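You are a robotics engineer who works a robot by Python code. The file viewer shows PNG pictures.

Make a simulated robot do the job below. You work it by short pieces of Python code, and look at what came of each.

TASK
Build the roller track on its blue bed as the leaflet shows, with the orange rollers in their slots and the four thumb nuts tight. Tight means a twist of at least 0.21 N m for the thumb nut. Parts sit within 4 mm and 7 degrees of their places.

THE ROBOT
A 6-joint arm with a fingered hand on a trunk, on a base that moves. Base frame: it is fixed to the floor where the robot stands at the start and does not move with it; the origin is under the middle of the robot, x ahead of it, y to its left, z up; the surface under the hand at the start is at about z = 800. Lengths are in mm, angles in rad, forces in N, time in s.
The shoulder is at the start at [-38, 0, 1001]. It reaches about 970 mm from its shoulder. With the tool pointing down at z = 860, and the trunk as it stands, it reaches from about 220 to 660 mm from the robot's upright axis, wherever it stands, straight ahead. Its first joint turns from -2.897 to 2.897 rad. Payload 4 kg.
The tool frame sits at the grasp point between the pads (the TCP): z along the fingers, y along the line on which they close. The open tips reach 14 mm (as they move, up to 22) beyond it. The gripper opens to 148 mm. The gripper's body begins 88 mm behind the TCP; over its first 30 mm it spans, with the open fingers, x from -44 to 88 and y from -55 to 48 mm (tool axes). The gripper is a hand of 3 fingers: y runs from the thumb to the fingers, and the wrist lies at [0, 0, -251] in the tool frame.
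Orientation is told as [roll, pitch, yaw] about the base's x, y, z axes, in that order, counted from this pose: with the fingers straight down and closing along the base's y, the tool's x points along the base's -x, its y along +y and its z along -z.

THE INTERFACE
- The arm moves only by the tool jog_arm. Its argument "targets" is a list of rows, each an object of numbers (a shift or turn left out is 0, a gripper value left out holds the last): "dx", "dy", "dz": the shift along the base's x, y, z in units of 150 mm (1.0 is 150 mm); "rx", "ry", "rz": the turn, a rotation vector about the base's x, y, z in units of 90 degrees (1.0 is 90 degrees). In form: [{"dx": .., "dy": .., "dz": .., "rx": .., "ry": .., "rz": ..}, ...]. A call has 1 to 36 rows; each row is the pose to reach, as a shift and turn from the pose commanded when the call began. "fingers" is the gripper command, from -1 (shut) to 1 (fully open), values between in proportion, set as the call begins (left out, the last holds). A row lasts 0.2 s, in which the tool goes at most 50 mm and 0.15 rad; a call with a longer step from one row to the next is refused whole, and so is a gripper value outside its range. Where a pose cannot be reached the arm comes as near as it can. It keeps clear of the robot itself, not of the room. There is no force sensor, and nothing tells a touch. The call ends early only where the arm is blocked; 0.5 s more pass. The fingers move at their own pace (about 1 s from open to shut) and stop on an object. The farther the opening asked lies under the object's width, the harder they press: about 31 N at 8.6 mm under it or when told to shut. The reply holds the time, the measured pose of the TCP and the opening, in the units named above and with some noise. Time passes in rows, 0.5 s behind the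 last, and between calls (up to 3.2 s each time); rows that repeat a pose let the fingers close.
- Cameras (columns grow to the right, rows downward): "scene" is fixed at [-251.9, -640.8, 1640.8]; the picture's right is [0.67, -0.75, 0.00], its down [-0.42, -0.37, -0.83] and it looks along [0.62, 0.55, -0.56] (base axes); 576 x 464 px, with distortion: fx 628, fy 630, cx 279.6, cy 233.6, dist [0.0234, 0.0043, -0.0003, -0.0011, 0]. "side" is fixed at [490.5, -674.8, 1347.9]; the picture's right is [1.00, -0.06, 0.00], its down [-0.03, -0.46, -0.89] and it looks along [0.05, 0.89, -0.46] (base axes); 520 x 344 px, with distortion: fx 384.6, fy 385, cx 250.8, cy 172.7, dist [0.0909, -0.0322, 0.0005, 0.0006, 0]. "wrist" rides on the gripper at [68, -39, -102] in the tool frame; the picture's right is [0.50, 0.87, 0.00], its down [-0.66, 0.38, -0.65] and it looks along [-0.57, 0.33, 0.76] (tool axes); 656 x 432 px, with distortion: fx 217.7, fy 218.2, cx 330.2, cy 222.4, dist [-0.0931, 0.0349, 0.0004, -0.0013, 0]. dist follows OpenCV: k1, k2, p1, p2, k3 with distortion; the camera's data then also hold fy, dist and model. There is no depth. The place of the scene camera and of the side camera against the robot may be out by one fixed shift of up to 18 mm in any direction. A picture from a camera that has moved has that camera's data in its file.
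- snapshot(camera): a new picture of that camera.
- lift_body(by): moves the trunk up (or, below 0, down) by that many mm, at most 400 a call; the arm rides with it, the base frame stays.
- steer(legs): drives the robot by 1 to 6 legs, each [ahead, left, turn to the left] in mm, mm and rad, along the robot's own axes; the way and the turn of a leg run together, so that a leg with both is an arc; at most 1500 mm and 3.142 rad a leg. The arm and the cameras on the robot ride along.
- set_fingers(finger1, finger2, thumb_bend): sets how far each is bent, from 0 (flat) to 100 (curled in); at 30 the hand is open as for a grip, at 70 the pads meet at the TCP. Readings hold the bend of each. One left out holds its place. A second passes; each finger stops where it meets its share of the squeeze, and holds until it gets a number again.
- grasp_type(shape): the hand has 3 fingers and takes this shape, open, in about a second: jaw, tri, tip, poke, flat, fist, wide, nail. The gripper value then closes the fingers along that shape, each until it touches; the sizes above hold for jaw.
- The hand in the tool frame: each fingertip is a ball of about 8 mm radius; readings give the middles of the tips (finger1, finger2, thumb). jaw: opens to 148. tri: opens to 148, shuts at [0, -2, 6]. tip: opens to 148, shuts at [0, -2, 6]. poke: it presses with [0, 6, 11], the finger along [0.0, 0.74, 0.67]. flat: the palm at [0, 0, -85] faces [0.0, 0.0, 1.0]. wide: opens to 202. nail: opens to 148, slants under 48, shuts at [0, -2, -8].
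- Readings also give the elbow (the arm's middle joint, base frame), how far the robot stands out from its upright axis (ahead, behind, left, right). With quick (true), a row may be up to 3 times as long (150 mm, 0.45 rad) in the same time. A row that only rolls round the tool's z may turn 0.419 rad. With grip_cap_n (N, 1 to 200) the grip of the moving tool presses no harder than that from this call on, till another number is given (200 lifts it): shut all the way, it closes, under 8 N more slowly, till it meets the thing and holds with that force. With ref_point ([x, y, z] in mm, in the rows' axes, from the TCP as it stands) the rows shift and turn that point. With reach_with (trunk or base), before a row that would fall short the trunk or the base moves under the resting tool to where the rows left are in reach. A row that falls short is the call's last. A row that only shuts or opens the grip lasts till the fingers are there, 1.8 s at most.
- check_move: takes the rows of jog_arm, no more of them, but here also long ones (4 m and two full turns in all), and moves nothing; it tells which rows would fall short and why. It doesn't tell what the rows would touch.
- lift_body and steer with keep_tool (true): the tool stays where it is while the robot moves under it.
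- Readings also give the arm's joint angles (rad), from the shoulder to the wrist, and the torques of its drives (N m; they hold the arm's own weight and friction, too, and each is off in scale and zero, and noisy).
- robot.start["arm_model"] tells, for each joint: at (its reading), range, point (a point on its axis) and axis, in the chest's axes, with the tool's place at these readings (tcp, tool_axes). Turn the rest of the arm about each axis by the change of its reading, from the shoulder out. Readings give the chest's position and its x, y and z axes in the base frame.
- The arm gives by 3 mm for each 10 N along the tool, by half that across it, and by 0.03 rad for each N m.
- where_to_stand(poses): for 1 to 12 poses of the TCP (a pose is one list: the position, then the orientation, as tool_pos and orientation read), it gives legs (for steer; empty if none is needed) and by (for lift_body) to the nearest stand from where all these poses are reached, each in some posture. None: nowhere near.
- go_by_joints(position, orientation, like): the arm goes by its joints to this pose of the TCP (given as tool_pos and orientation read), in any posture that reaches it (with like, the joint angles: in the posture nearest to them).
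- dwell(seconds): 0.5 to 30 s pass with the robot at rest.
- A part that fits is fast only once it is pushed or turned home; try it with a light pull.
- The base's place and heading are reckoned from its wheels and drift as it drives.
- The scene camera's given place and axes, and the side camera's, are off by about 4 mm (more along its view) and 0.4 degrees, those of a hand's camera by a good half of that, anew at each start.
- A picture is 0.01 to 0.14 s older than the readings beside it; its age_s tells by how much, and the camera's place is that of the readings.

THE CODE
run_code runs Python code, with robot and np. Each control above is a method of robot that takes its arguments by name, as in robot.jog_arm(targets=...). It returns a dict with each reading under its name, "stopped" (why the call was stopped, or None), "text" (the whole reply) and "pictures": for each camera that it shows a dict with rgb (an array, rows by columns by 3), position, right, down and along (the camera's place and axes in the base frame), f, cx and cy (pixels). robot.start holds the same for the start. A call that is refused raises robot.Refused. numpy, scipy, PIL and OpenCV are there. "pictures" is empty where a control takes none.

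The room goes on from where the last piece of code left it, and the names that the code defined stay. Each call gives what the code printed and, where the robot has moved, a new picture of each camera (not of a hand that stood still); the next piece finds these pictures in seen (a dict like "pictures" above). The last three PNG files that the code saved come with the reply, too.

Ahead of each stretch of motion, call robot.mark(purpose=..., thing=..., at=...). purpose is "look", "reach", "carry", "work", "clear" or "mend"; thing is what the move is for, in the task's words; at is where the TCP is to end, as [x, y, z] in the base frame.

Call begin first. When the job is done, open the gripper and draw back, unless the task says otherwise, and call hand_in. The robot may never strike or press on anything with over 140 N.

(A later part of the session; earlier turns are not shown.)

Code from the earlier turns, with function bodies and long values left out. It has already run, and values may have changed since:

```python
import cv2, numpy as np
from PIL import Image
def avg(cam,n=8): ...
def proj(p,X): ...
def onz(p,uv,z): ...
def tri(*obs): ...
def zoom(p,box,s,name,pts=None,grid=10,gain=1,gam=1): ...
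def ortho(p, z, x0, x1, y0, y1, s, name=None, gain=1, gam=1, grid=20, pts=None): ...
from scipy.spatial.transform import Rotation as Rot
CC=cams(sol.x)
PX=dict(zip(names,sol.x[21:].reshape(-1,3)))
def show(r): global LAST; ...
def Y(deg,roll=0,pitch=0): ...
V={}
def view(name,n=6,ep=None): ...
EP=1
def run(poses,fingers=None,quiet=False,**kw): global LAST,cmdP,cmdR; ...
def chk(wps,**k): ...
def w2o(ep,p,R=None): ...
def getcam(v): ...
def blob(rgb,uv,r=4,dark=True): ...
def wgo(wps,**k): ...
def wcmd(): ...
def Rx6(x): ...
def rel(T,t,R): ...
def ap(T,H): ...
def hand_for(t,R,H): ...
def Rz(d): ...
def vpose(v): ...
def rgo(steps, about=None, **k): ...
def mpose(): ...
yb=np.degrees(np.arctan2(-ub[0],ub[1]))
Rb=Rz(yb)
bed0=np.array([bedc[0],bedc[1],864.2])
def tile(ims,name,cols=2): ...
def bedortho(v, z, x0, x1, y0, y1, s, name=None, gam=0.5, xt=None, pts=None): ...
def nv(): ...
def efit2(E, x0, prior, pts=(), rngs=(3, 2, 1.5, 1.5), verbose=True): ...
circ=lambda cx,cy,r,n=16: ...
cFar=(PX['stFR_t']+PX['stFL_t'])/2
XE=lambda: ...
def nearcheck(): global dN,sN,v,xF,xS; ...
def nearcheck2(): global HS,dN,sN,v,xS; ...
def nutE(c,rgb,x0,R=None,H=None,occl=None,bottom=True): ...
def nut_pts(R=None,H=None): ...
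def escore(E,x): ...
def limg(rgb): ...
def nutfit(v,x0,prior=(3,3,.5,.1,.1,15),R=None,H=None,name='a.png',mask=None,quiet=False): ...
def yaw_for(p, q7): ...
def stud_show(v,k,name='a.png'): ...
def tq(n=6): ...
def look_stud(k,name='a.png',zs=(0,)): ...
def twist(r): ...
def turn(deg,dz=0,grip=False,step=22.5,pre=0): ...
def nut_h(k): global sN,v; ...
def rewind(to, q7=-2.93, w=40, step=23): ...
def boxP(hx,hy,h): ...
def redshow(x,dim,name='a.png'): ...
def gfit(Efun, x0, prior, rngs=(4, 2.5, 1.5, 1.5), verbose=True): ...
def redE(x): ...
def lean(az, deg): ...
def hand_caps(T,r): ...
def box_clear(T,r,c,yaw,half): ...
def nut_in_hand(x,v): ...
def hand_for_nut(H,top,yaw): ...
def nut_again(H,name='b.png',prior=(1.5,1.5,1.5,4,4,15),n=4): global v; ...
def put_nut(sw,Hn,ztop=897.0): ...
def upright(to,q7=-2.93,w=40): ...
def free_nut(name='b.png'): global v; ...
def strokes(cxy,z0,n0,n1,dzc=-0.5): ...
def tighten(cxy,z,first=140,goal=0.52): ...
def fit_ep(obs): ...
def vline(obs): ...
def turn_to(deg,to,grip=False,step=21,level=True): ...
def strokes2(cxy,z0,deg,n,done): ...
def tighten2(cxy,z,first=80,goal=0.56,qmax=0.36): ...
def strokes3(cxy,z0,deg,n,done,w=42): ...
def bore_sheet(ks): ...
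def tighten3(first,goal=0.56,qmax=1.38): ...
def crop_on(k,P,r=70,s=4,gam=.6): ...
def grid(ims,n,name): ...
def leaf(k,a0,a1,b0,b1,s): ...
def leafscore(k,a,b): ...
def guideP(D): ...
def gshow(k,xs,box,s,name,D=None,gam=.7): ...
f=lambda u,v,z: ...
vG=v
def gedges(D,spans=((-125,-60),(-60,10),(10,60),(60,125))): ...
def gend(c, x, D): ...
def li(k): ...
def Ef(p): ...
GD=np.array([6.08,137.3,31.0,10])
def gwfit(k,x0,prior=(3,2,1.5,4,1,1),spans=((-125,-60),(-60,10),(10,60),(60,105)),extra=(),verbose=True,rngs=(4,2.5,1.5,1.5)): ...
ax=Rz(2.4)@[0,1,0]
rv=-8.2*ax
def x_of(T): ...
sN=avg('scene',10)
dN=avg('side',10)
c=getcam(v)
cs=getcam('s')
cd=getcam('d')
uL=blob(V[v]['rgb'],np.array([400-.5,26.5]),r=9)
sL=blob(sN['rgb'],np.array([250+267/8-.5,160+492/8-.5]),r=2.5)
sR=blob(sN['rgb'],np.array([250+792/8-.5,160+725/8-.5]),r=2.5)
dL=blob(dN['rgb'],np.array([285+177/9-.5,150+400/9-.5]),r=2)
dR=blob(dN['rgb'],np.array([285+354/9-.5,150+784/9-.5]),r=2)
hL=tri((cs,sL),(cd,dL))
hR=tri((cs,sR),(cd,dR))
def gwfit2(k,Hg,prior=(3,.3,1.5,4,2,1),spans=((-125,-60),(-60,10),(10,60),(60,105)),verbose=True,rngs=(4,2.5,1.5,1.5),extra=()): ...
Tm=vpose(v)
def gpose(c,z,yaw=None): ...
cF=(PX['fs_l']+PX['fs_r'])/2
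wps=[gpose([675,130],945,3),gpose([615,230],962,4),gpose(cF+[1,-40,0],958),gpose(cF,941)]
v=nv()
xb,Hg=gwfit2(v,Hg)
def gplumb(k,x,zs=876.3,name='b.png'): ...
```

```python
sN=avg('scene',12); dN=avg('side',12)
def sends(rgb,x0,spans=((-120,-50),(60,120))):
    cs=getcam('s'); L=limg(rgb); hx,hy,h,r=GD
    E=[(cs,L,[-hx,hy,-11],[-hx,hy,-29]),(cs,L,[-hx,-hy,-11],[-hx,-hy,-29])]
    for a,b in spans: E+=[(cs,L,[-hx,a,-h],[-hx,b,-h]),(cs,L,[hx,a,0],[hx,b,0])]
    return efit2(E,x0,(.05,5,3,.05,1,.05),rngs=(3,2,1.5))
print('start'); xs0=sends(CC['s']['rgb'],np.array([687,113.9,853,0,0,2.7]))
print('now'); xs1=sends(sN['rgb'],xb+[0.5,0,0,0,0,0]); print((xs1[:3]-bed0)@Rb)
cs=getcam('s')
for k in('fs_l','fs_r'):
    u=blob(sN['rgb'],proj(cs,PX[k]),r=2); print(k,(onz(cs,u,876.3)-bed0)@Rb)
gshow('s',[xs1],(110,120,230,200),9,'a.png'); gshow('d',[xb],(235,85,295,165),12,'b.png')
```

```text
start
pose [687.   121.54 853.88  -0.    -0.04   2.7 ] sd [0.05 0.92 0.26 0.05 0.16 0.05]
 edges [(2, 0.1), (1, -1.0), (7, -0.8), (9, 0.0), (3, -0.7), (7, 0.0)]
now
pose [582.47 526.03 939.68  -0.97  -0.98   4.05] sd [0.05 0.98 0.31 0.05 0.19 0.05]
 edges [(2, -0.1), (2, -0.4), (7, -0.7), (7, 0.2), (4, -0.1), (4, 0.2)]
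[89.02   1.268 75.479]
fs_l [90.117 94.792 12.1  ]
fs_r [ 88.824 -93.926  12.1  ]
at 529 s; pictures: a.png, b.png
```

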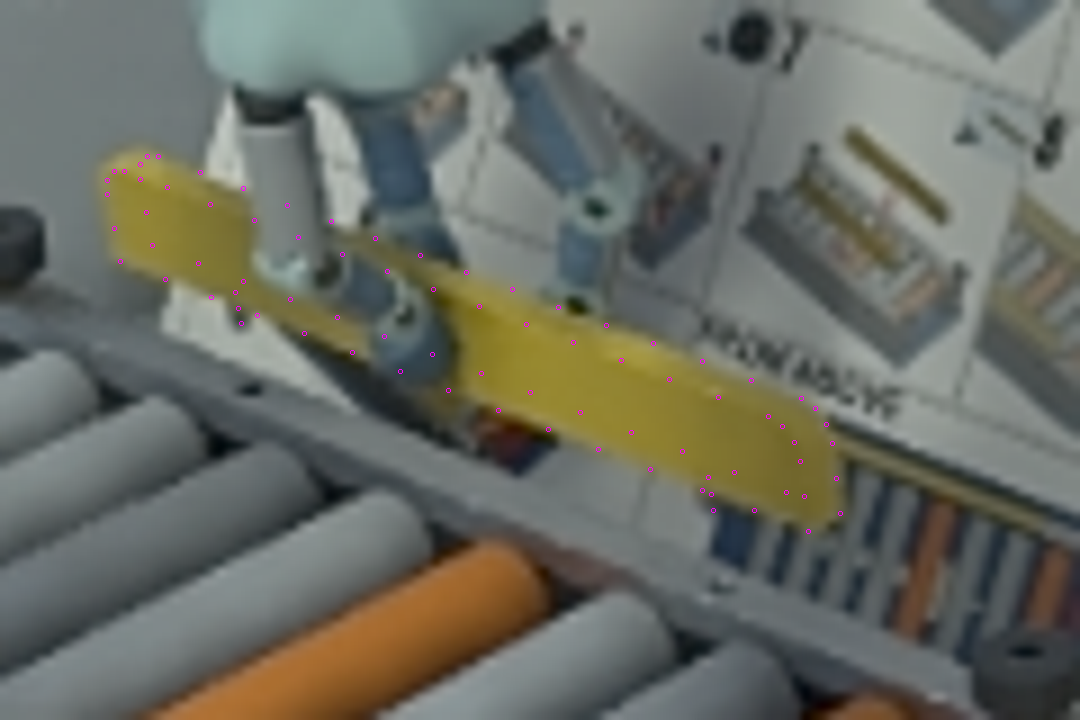

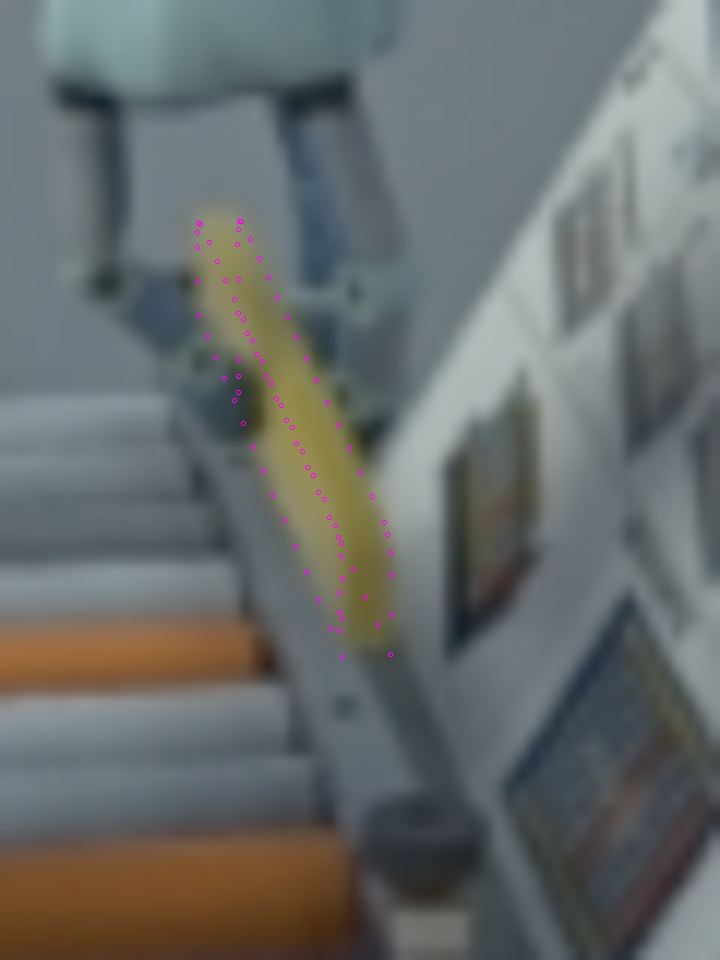

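```python
cs=getcam('s'); R=Rx6(xb)
P=np.array([R@[a*3.5*.75,94.6-a*3.5*.66,-31-z]+xb[:3] for a in(-1,0,1) for z in(0,3,6,9)])
u=proj(cs,P); print(np.round(u,1))
P2=np.array([R@[a*3.5*.75,-94.6-a*3.5*.66,-31-z]+xb[:3] for a in(-1,0,1) for z in(0,3,6,9)])
i1=zoom(sN,(127,145,147,168),28,'t0.png',pts=np.vstack([u,proj(cs,bed0+Rb@[89.7,94.8,12.1])]),grid=2,gam=.8)
i2=zoom(sN,(179,166,199,189),28,'t0.png',pts=np.vstack([proj(cs,P2),proj(cs,bed0+Rb@[88.9,-93.8,12.1])]),grid=2,gam=.8)
grid([i1,i2],2,'a.png')
print(sN['rgb'][152:159,132:142].mean(2).round().astype(int))
```

```text
[[134.7 152.4]
 [134.8 153.4]
 [135.  154.5]
 [135.2 155.5]
 [136.  152.3]
 [136.2 153.3]
 [136.4 154.4]
 [136.6 155.4]
 [137.4 152.1]
 [137.6 153.2]
 [137.8 154.2]
 [138.  155.3]]
[[ 91  72  67  63  64  66  65  65  68  74]
 [140 142 127  66  66  68  66  63  65  65]
 [141 144 147  76  48  62  73  64  65  65]
 [137 139 147  94  35  62 129 102  69  60]
 [136 137 144 121  75  94 139 140  99  46]
 [140 138 141 142 135 140 141 140 137  90]
 [114 141 142 143 143 142 136 137 142 143]]
at 529 s; pictures: t0.png, a.png
```

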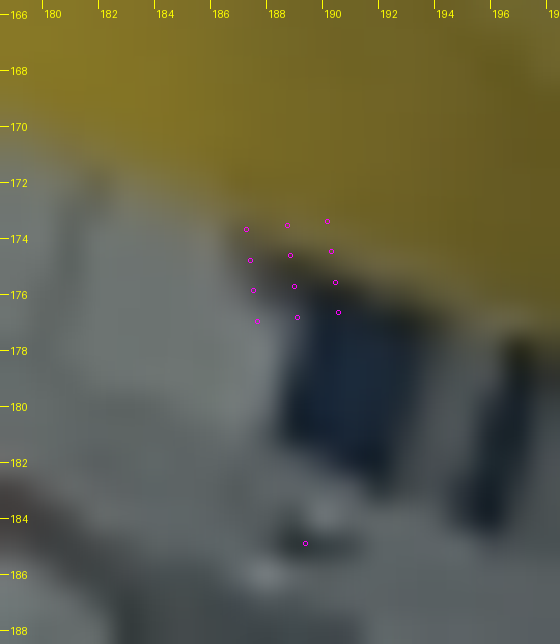

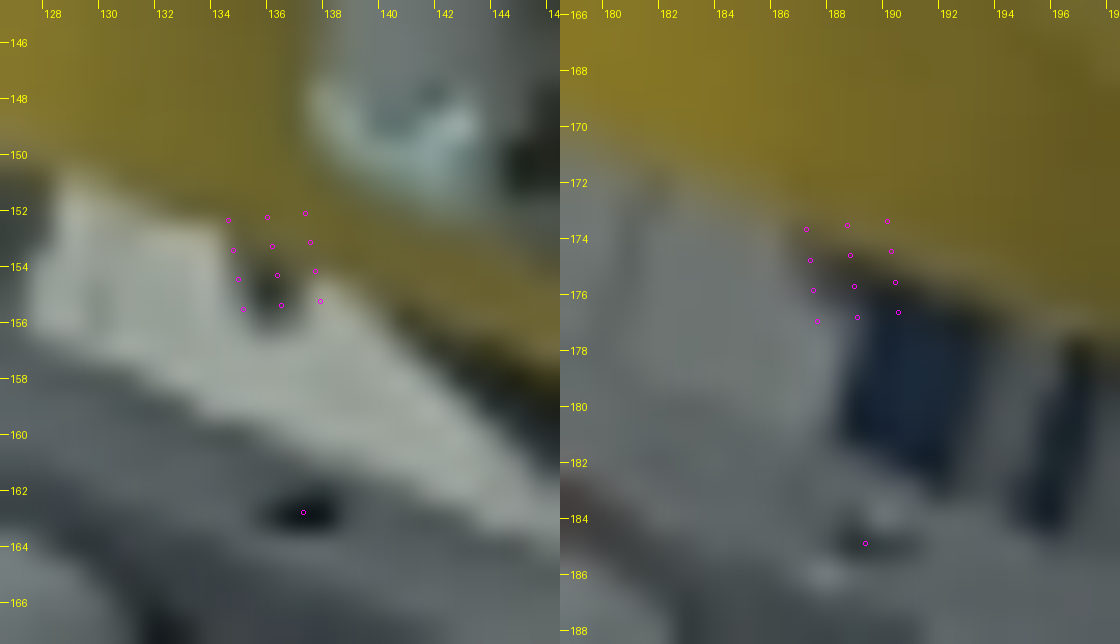

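```python
Hg[0][0]+=0.7
def galign(k,Hg,hl,hr,gap,zs=876.3,vv=8):
    # hl,hr: holes in bed axes as view k shows them; ends with the pin tips 'gap' above the strip
    Tm=vpose(k); t,R=ap(Tm,Hg); tip=t+R@[0,0,-GD[2]-9]; L=bed0+Rb@np.r_[hl,0]; Rr=bed0+Rb@np.r_[hr,0]; d=L-Rr
    yaw=np.degrees(np.arctan2(-d[0],d[1])); rv=np.degrees(Rot.from_matrix(Rz(yaw)@R.T).as_rotvec()); sh=np.r_[((L+Rr)/2-tip)[:2],zs+gap-tip[2]]; print('shift',sh,'turn',rv)
    return rgo([(sh*[1,1,.4],rv),(sh,rv)],about=tip,v=vv,blend=2)
r=galign(v,Hg,[89.7,94.8],[88.9,-93.8],4.5)
v=nv(); view(v,8); xb,Hg=gwfit2(v,Hg); B=gplumb(v,xb)
def pin_scene(x,name='a.png'):
    global sN
    sN=avg('scene',12); cs=getcam('s'); R=Rx6(x); ims=[]
    for y in(94.6,-94.6):
        P=np.array([R@[a*3*.75,y-a*3*.66,-31-z]+x[:3] for a in(-1,1) for z in(0,3,6,9)]); u=proj(cs,P); m=np.round(u.mean(0)).astype(int)
        ims.append(zoom(sN,(m[0]-10,m[1]-9,m[0]+10,m[1]+11),28,name,pts=u,grid=2,gam=.7))
    grid(ims,2,name)
pin_scene(xb)
```

```text
shift [  0.187   1.228 -18.115] turn [0.348 0.996 0.061]
t 530.6 stopped: None | pos [570.9, 525.0, 913.0] ori [0.076, 0.013, -1.497] w 14.1 
  tips [[20.5, 17.4, 6.9], [-20.0, 18.6, 6.2], [0.2, -5.0, 5.1]] bend [60.0, 60.0, 70.0] 
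  q [-0.534, 0.719, 0.0, 1.569, -0.117, 0.696, 0.553] tq [-1.08, -19.86, -1.31, -5.68, -0.08, -0.28, 0.09] 
  base [86.4, 232.4, 0.008] chest [38.5, 229.8, 1156.5] [0.995, 0.0094, -0.0993] travel [-300.0, 17.0] out [535.0, 260.0, 379.0, 260.0]
  err [-2.  -2.1 -0.4] [ 0.1  -0.02 -0.25] rows 4
pose [581.99 525.32 922.69   0.5   -0.05   3.97] sd [0.13 0.3  0.22 0.09 0.15 0.08]
 edges [(15, -0.2), (15, 0.1), (15, 0.1), (24, -0.1), (28, -0.2), (18, -0.2), (29, 0.1), (30, 0.4), (29, 0.1), (27, -0.1), (25, -0.1), (28, -0.0)]
  in hand [ 1.   8.6 -9.4]
pin tips in bed axes [[ 88.8  95.2  17.4]
 [ 87.5 -94.   17.6]] above strip [5.3 5.5]
at 531 s; pictures: scene, wrist, side, b.png, a.png
```

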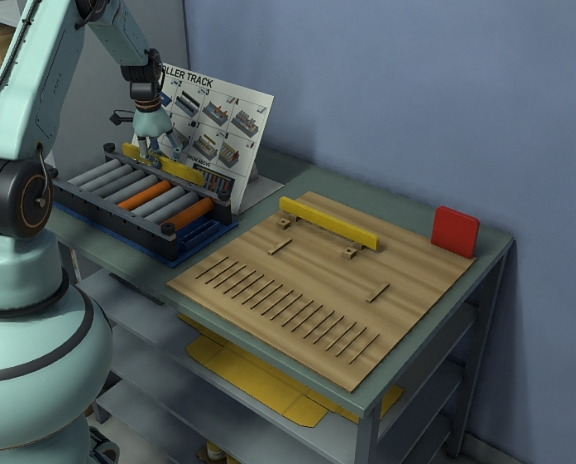

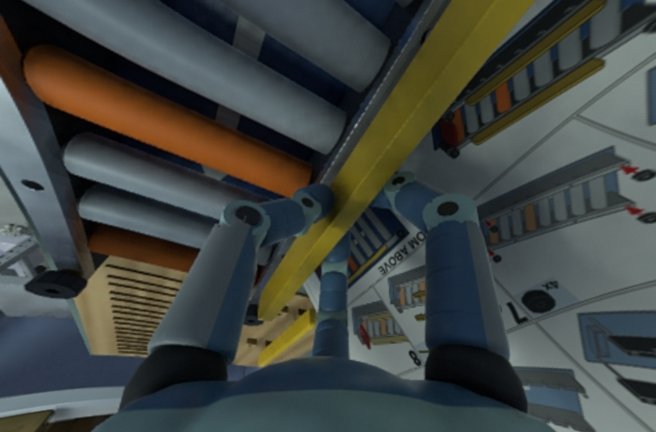

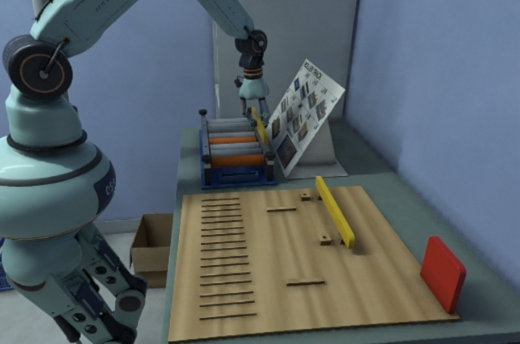

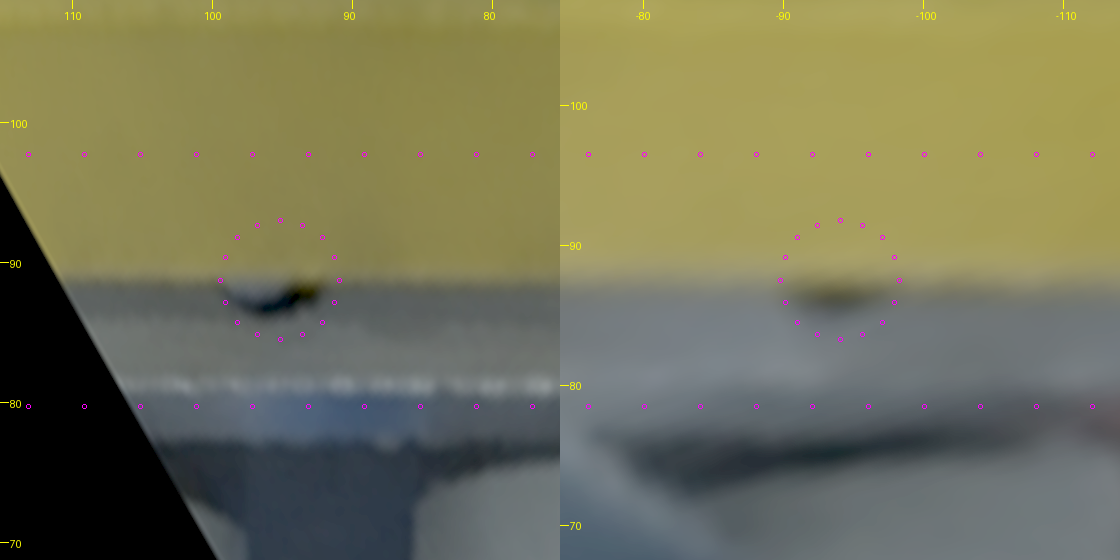

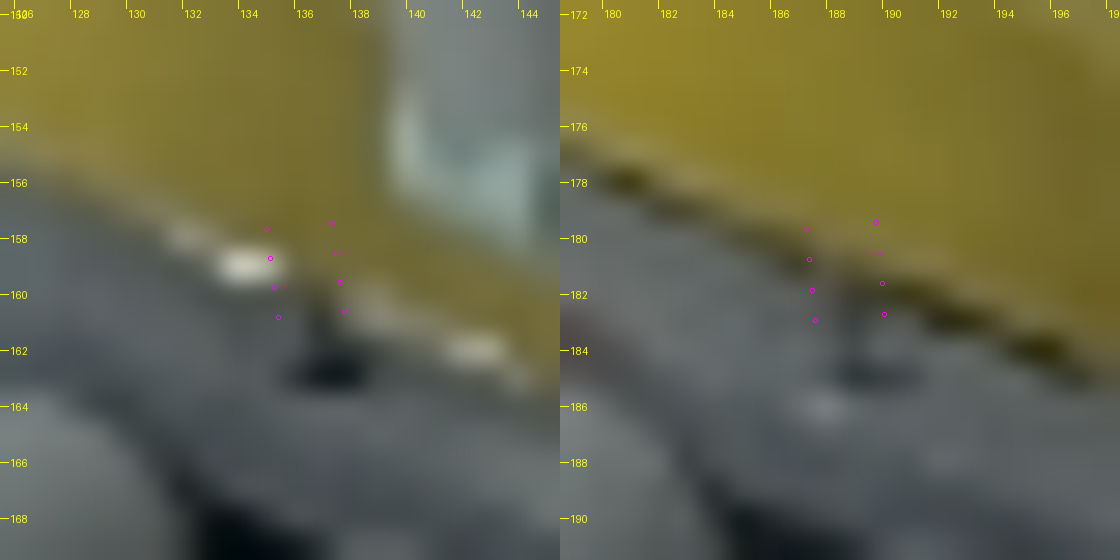

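```python
r=galign(v,Hg,[90.5,95.6],[89.4,-93.6],3.0,vv=3)
v=nv(); view(v,8); xb,Hg=gwfit2(v,Hg); B=gplumb(v,xb); pin_scene(xb)
```

```text
shift [ 1.771  0.569 -3.392] turn [ 0.085 -0.495  0.049]
t 531.5 stopped: None | pos [572.9, 527.4, 909.3] ori [0.083, 0.018, -1.497] w 14.1 
  tips [[20.5, 17.4, 6.9], [-20.0, 18.6, 6.2], [0.2, -5.0, 5.1]] bend [60.0, 60.0, 70.0] 
  q [-0.532, 0.724, 0.0, 1.569, -0.115, 0.682, 0.552] tq [-1.56, -19.41, -1.15, -6.04, -0.16, -0.22, 0.15] 
  base [86.4, 232.4, 0.008] chest [38.5, 229.7, 1156.5] [0.995, 0.0094, -0.0993] travel [-300.0, 17.0] out [536.0, 260.0, 380.0, 260.0]
  err [-1.5 -0.2 -0.6] [ 0.33  0.1  -0.3 ] rows 3
pose [585.29 525.77 920.86  -0.04   0.04   3.71] sd [0.13 0.3  0.23 0.09 0.15 0.08]
 edges [(15, -0.3), (15, 0.2), (15, 0.1), (21, -0.1), (28, -0.1), (20, -0.2), (30, 0.1), (28, 0.4), (29, 0.0), (27, -0.0), (26, -0.1), (28, -0.0)]
  in hand [ 1.1  8.4 -9.7]
pin tips in bed axes [[ 92.9  95.4  15.7]
 [ 90.8 -93.8  15.6]] above strip [3.6 3.5]
at 532 s; pictures: scene, wrist, side, b.png, a.png
```

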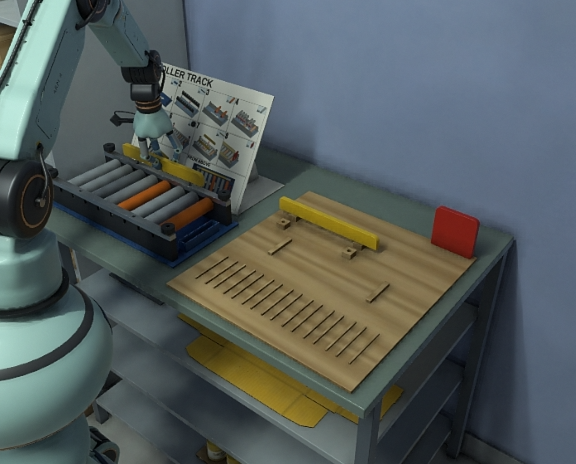

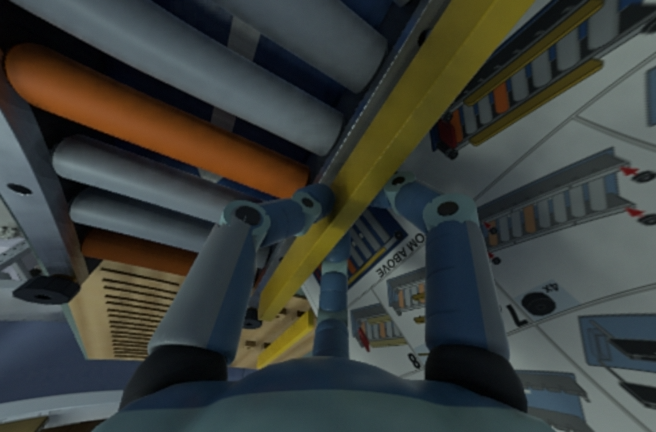

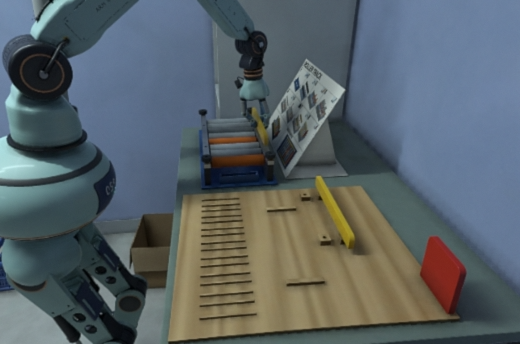

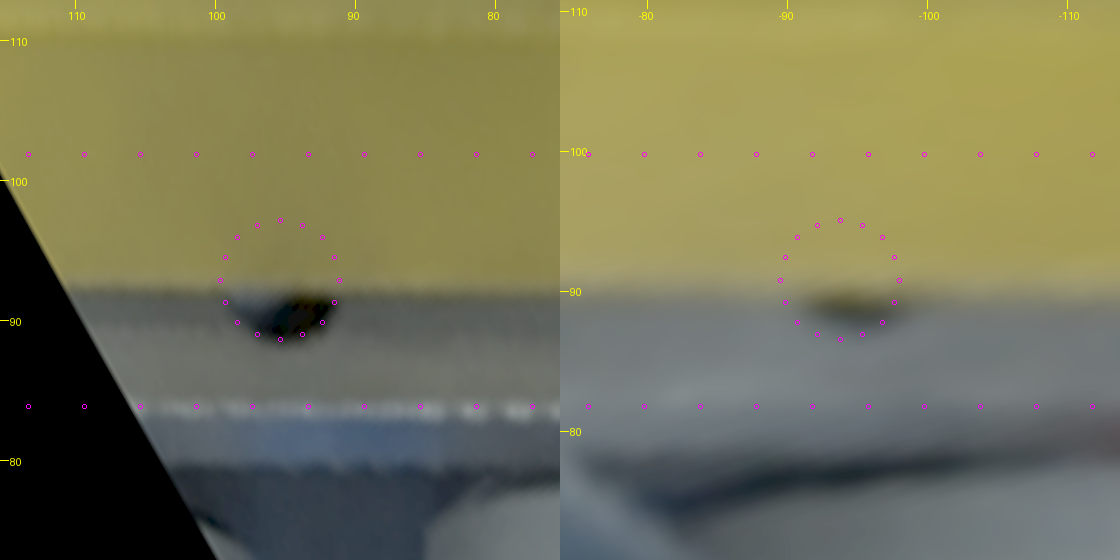

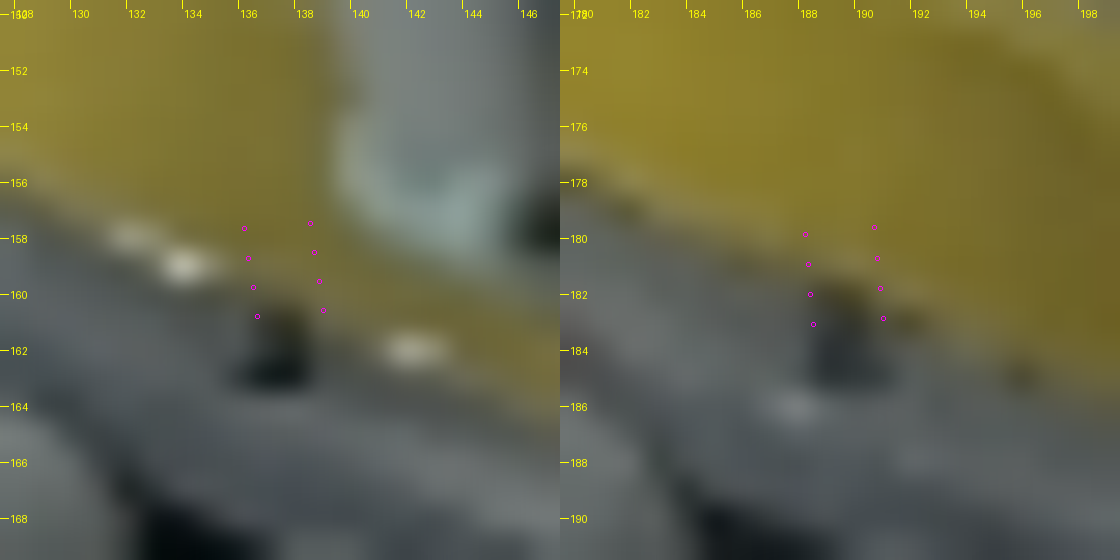

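```python
r=rgo([([-0.3,-0.4,-2],[0,0,0]),([-0.3,-0.4,-8],[0,0,0])],v=3,blend=1)
ez=mpose()[0][2]-wcmd()[0][2]; print(ez)
if ez<1.6 and r['joint torques'][1]<-17.3:
    r=rgo([([0,0,-6],[0,0,0])],v=3,blend=1)
v=nv(); view(v,8); xb,H2=gwfit2(v,Hg); B=gplumb(v,xb); sN=avg('scene',10); gshow('s',[xb],(110,125,230,205),9,'a.png')
```

```text
t 532.8 stopped: None | pos [572.2, 525.3, 901.4] ori [0.083, 0.018, -1.495] w 14.0 
  tips [[20.3, 18.0, 6.2], [-20.0, 18.6, 6.2], [0.2, -5.0, 5.1]] bend [60.0, 60.0, 70.0] 
  q [-0.531, 0.74, 0.0, 1.569, -0.119, 0.667, 0.553] tq [-1.53, -19.78, -1.28, -6.1, -0.15, -0.34, 0.15] 
  base [86.4, 232.4, 0.008] chest [38.5, 229.7, 1156.5] [0.995, 0.0094, -0.0993] travel [-300.0, 17.0] out [536.0, 260.0, 379.0, 260.0]
  err [-1.9 -1.9 -0.5] [ 0.33  0.1  -0.18] rows 5
-1.2734759196167715
t 533.7 stopped: None | pos [573.1, 526.2, 896.6] ori [0.086, 0.018, -1.497] w 14.3 
  tips [[20.3, 18.0, 6.2], [-20.0, 18.6, 6.2], [0.2, -5.0, 5.1]] bend [60.0, 60.0, 70.0] 
  q [-0.531, 0.747, 0.0, 1.569, -0.119, 0.658, 0.553] tq [-1.34, -17.68, -1.3, -5.17, -0.11, -0.4, 0.14] 
  base [86.4, 232.4, 0.008] chest [38.2, 229.5, 1156.6] [0.995, 0.0094, -0.099] travel [-300.0, 17.0] out [536.0, 260.0, 379.0, 260.0]
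  err [-1.  -1.   0.7] [ 0.34 -0.07 -0.3 ] rows 4
pose [584.46 524.57 907.77  -0.03   0.21   3.97] sd [0.13 0.3  0.22 0.08 0.16 0.08]
 edges [(15, -0.2), (15, 0.2), (15, -0.0), (27, 0.0), (28, -0.1), (19, 0.0), (30, 0.1), (30, 0.4), (29, -0.0), (27, 0.0), (19, -0.2), (29, -0.0)]
  in hand [  1.1   8.3 -10. ]
pin tips in bed axes [[ 91.5  94.4   2.9]
 [ 90.3 -94.8   2.2]] above strip [-9.2 -9.9]
at 534 s; pictures: scene, wrist, side, b.png, a.png
```

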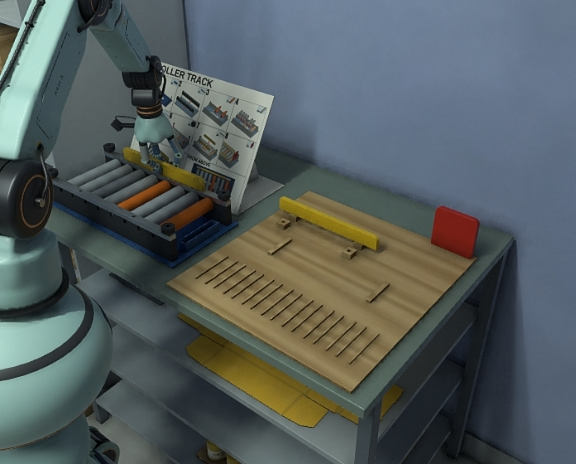

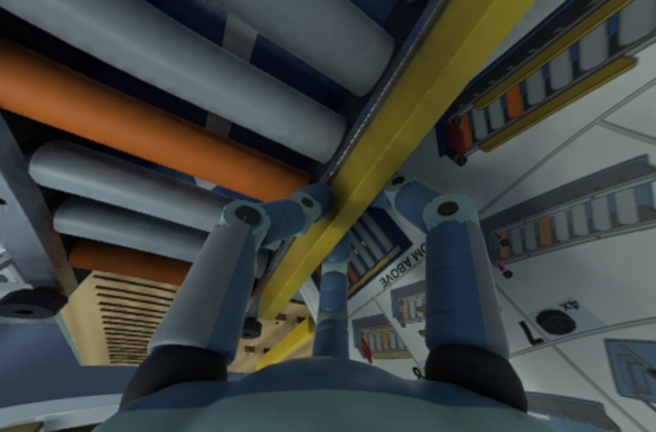

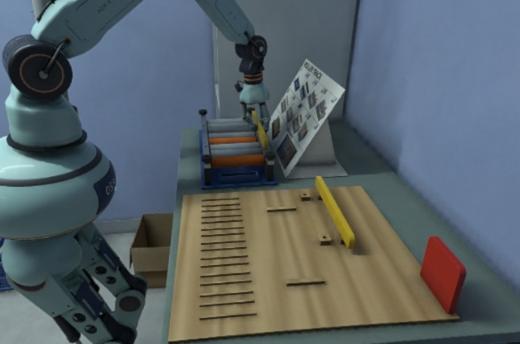

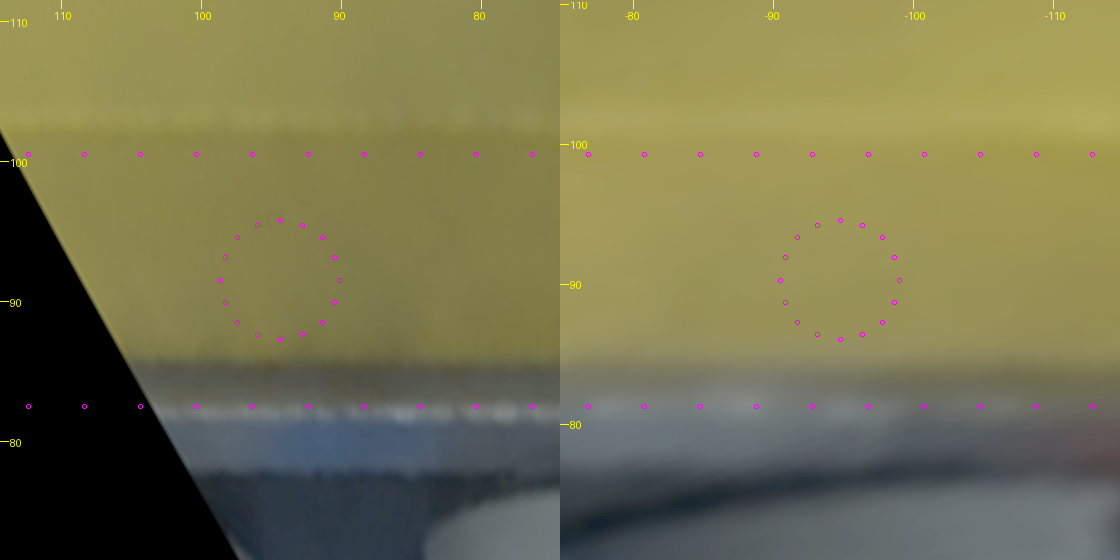

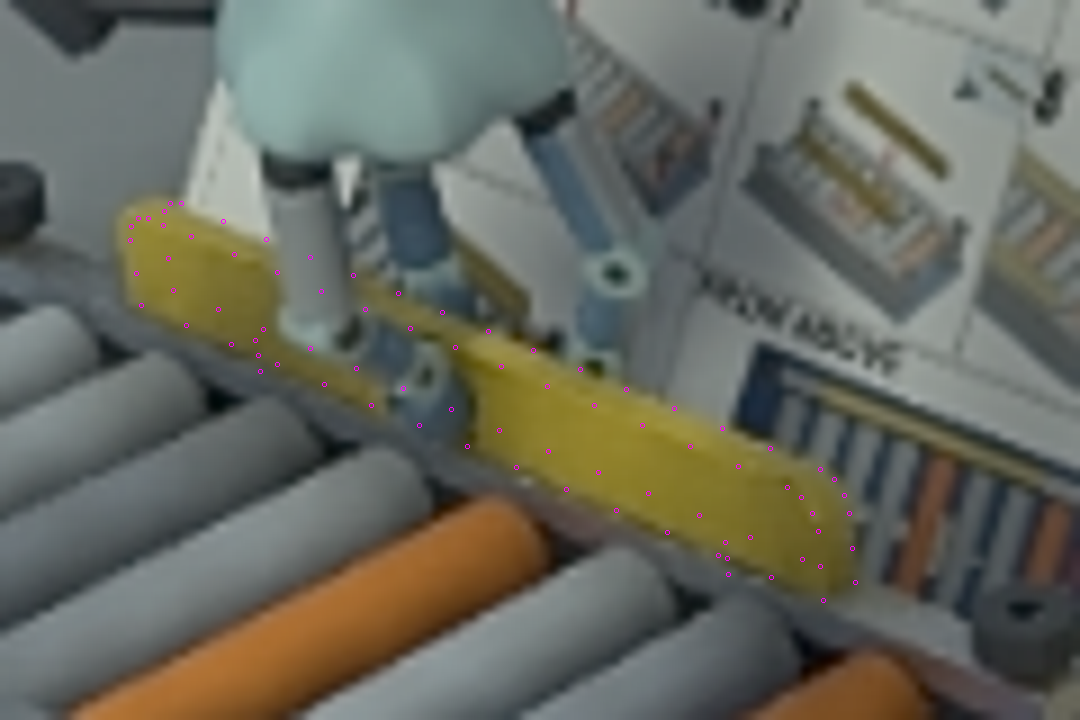

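```python
robot.mark(purpose='work',thing='press the first yellow guide home',at=[float(x) for x in w2o(EP,wcmd()[0]+[0,0,-2.5])])
r=rgo([([0,0,-2.5],[0,0,0])],v=3,blend=1)
v=nv(); view(v,8); xb,H2=gwfit2(v,Hg)
```

```text
t 534.5 stopped: None | pos [573.1, 526.2, 896.2] ori [0.087, 0.02, -1.496] w 14.2 
  tips [[20.3, 18.0, 6.2], [-20.0, 18.6, 6.2], [0.2, -5.0, 5.1]] bend [60.0, 60.0, 70.0] 
  q [-0.531, 0.747, 0.0, 1.571, -0.119, 0.654, 0.555] tq [-1.31, -14.39, -1.21, -3.7, -0.22, -0.43, 0.2] 
  base [86.4, 232.4, 0.008] chest [38.9, 230.6, 1154.8] [0.9951, 0.0095, -0.0985] travel [-300.0, 17.0] out [536.0, 260.0, 379.0, 260.0]
  err [-1.  -1.   2.8] [ 0.46 -0.12 -0.25] rows 3
pose [584.5  525.47 909.11   0.05  -0.01   3.94] sd [0.13 0.3  0.22 0.09 0.16 0.08]
 edges [(15, -0.3), (13, 0.3), (15, 0.0), (26, 0.0), (28, -0.1), (19, -0.0), (30, 0.1), (30, 0.3), (29, 0.0), (27, -0.0), (19, -0.3), (29, -0.0)]
  in hand [  1.1   8.5 -10.4]
at 535 s; pictures: scene, wrist, side
```

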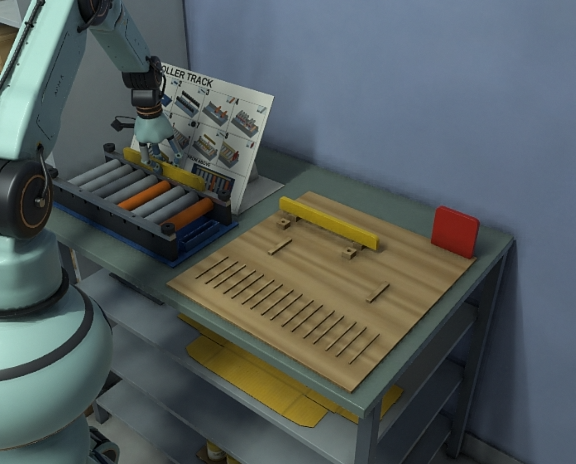

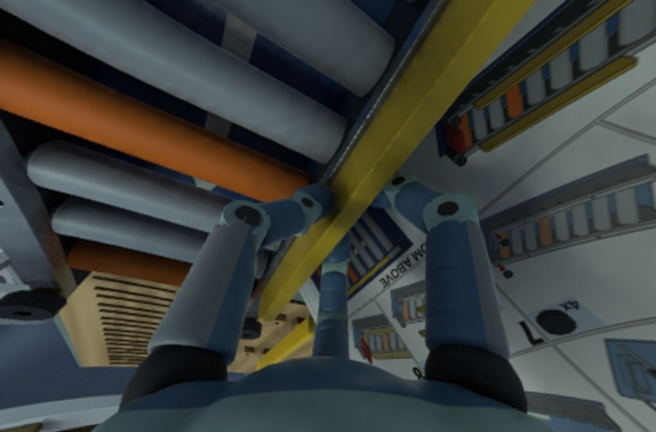

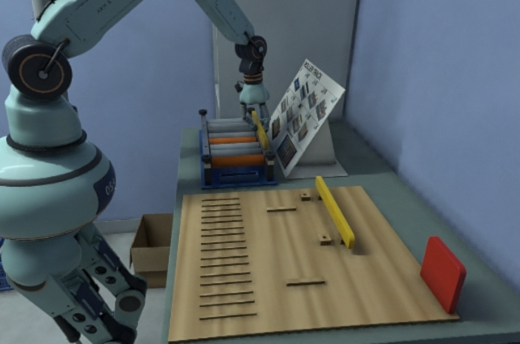

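```python
xG2=np.array([731.0,115.6,853.2,0,0,2.35])
H0=(np.array([0.3,5.5,-9.2]),Hg[1]); print(np.degrees(Rot.from_matrix(Hg[1]@Y(-90)).as_rotvec()))
Rg=Rot.from_rotvec(np.radians(-5)*(Rz(2.35)@[0,1,0])).as_matrix()@Y(2.35-90); pg=xG2[:3]-Rg@H0[0]; ph=pg+[0,0,46]
p,R=wcmd(); ux=Rb@[1,0,0]
robot.mark(purpose='clear',thing='first yellow guide',at=[float(x) for x in w2o(EP,p+5*ux+[0,0,50])])
r=run([w2o(EP,p+ux*a+[0,0,z],R) for a,z in((2,2),(4,3),(5,3))],84,quiet=True)
robot.mark(purpose='reach',thing='second yellow guide',at=[float(x) for x in w2o(EP,pg)])
wps=[(p+5*ux+[0,0,48],R),(np.array([610,300,950.]),R),(ph+[-10,25,22],Rg),(ph,Rg)]
print(chk([w2o(EP,a,b) for a,b in wps+[(pg,Rg)]]))
r=wgo(wps,blend=25)
v=nv(); view(v,8); c=getcam(v); xa,_=gwfit2(v,rel(vpose(v),xG2[:3],Rx6(xG2)),prior=(3,.3,1,1,1,1))
i1=ortho(c,853,700,760,-40,260,4,gam=.7,grid=10); i2=ortho(c,822,660,760,-40,260,4,gam=.7,grid=10)
W=Image.new('RGB',(1200,640)); W.paste(i1,(0,0)); W.paste(i2,(0,240)); W.save('b.png')
sN=avg('scene',10); gshow('s',[np.r_[cF[:2],907.5,0,0,yb-.3]],(110,125,230,205),9,'a.png')
```

```text
[ 4.798 -0.826 -0.292]
  err [-0.6 -1.4 -0.4] [ 0.27  0.1  -0.3 ] rows 3
every row is in reach
t 538.9 stopped: None | pos [726.0, 117.6, 891.0] ori [0.085, 0.001, -1.519] w 84.7 
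  tips [[43.3, 25.8, 6.4], [-44.2, 25.0, 6.4], [-0.9, -50.2, 6.2]] bend [47.0, 47.0, 47.0] 
  q [0.188, 0.944, 0.0, 1.145, 0.052, 0.873, -0.26] tq [-0.21, -21.66, -1.18, -6.08, -0.2, -0.22, 0.16] 
  base [86.4, 232.4, 0.008] chest [39.4, 231.0, 1154.7] [0.995, 0.0094, -0.0991] travel [-300.0, 17.0] out [688.0, 260.0, 334.0, 260.0]
  err [-1.4 -1.2  1.4] [ 0.05  0.13 -0.02] rows 14
pose [730.12 115.6  851.93  -0.01  -0.32   2.07] sd [0.15 0.3  0.39 0.1  0.27 0.1 ]
 edges [(15, 0.1), (15, 0.2), (15, 0.1), (17, 0.2), (25, -0.1), (23, -0.5), (27, 0.1), (26, -0.0), (23, 0.1), (29, -0.2), (30, 0.1), (29, 0.1)]
  in hand [ 0.7  1.9 38.8]
at 539 s; pictures: scene, wrist, side, b.png, a.png
```

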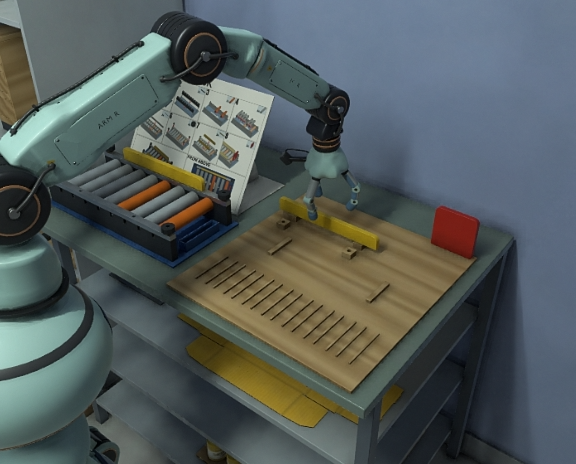

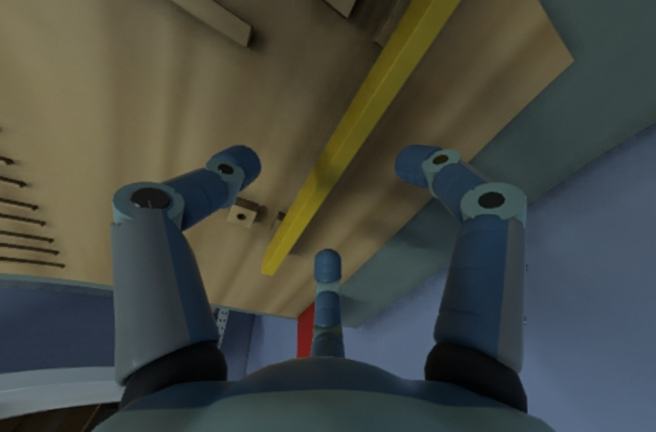

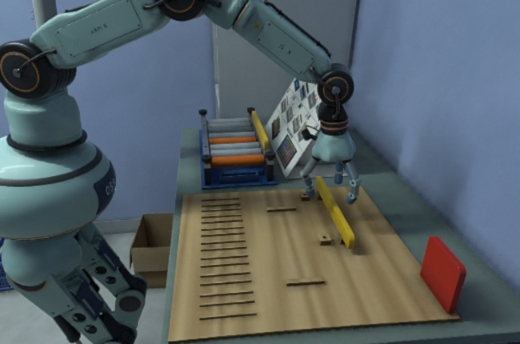

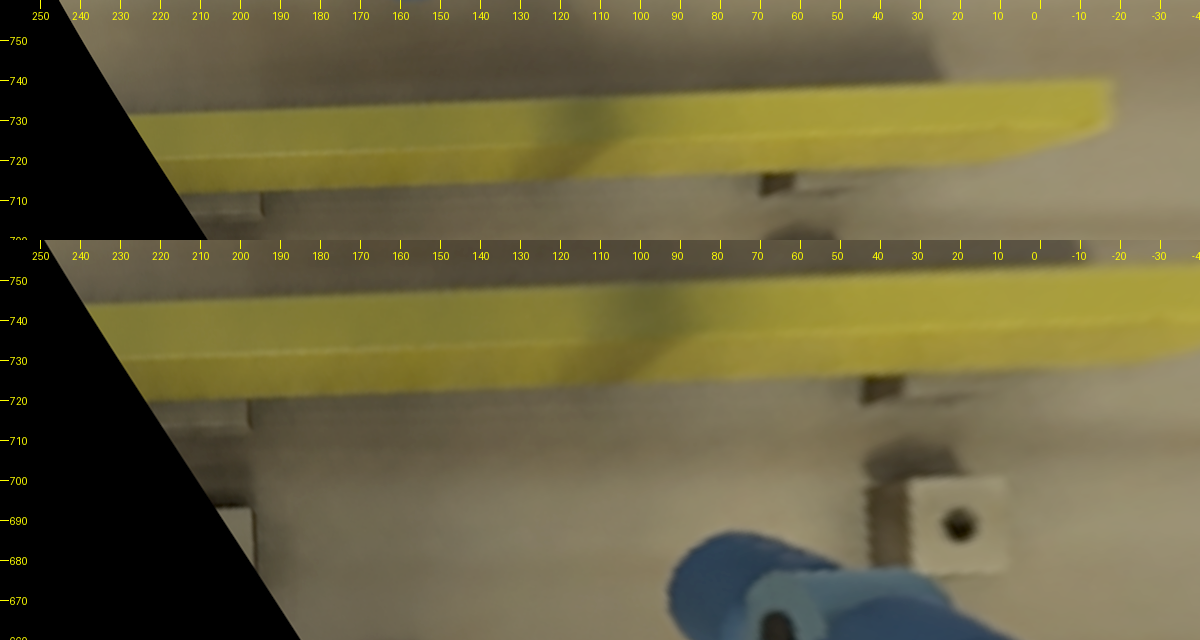

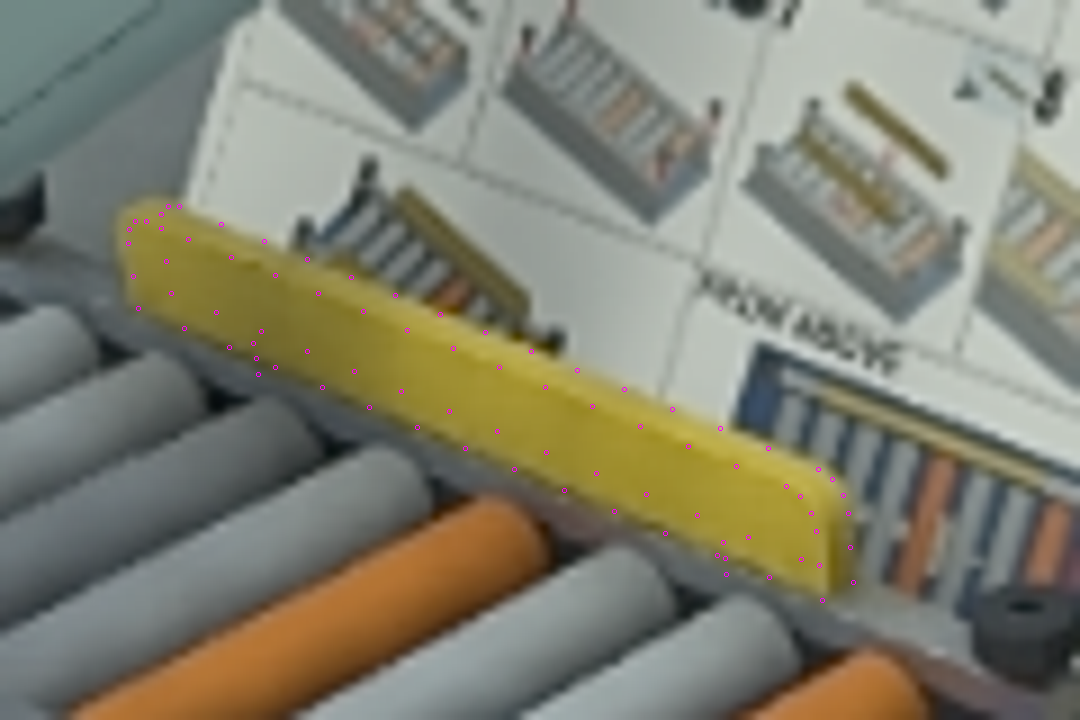

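```python
xG2=np.array([730.2,115.8,853.0,0,0,2.2]); Rg=Rot.from_rotvec(np.radians(-5)*(Rz(2.2)@[0,1,0])).as_matrix()@Y(2.2-90); pg=xG2[:3]-Rg@H0[0]+[0.8,0.5,0.6]
r=wgo([(pg+[0,0,26],Rg),(pg,Rg)],v=18,blend=5)
v=nv(); view(v,8); vG2=v; xa,Ha=gwfit2(v,rel(vpose(v),xG2[:3],Rx6(xG2)),prior=(3,.3,1,1,1,1)); c=getcam(v)
ortho(c,822,660,760,-40,260,4,'b.png',gam=.7,grid=10)
if abs(Ha[0][1]-5.5)<2:
    r=robot.set_fingers(finger1=62,finger2=62,thumb_bend=75); show(r); LAST=r
    v=nv(); view(v,8); xb,Hg=gwfit2(v,Ha,prior=(4,.3,1,5,1,1),rngs=(7,4,2,1.5,1.5)); gshow(v,[xb],(200,0,560,340),3,'a.png')
```

```text
t 540.2 stopped: None | pos [726.5, 118.6, 844.1] ori [0.087, 0.001, -1.519] w 84.7 
  tips [[43.3, 25.8, 6.4], [-44.2, 25.0, 6.4], [-0.9, -50.2, 6.2]] bend [47.0, 47.0, 47.0] 
  q [0.187, 1.023, 0.0, 1.133, 0.054, 0.806, -0.26] tq [-0.15, -22.38, -1.27, -5.82, -0.18, -0.24, 0.18] 
  base [86.4, 232.4, 0.008] chest [38.5, 230.3, 1155.7] [0.995, 0.0094, -0.0992] travel [-300.0, 17.0] out [688.0, 260.0, 334.0, 260.0]
  err [-0.9 -1.   0.1] [0.06 0.02 0.13] rows 5
pose [730.45 115.8  853.4   -0.3    0.15   2.07] sd [0.11 0.3  0.2  0.08 0.14 0.08]
 edges [(14, 0.0), (15, 0.2), (15, 0.0), (23, 0.1), (28, -0.2), (26, -0.4), (30, 0.1), (30, -0.1), (29, 0.1), (27, -0.2), (29, 0.1), (28, 0.1)]
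  in hand [ 0.6  5.8 -9.3]
t 541.5 stopped: None | pos [726.2, 118.1, 843.4] ori [0.085, 0.001, -1.519] w 15.4 
  tips [[21.4, 18.0, 6.8], [-21.6, 18.9, 6.4], [-0.4, -3.3, 4.2]] bend [59.0, 59.0, 73.0] 
  q [0.187, 1.023, 0.0, 1.133, 0.054, 0.806, -0.26] tq [0.3, -23.48, -1.31, -6.61, 0.06, -0.43, 0.09] 
  base [86.4, 232.4, 0.008] chest [38.3, 230.3, 1155.7] [0.995, 0.0094, -0.0992] travel [-300.0, 17.0] out [684.0, 260.0, 334.0, 260.0]
pose [734.37 115.92 855.32   4.39   0.41   2.62] sd [0.12 0.3  0.19 0.08 0.13 0.08]
 edges [(15, -0.0), (15, 0.1), (15, -0.0), (19, -0.2), (27, -0.3), (18, -0.3), (30, 0.1), (28, -0.1), (29, 0.1), (28, -0.0), (30, 0.0), (29, 0.0)]
  in hand [  0.4  10.4 -11.3]
at 541 s; pictures: scene, wrist, side, b.png, a.png
```

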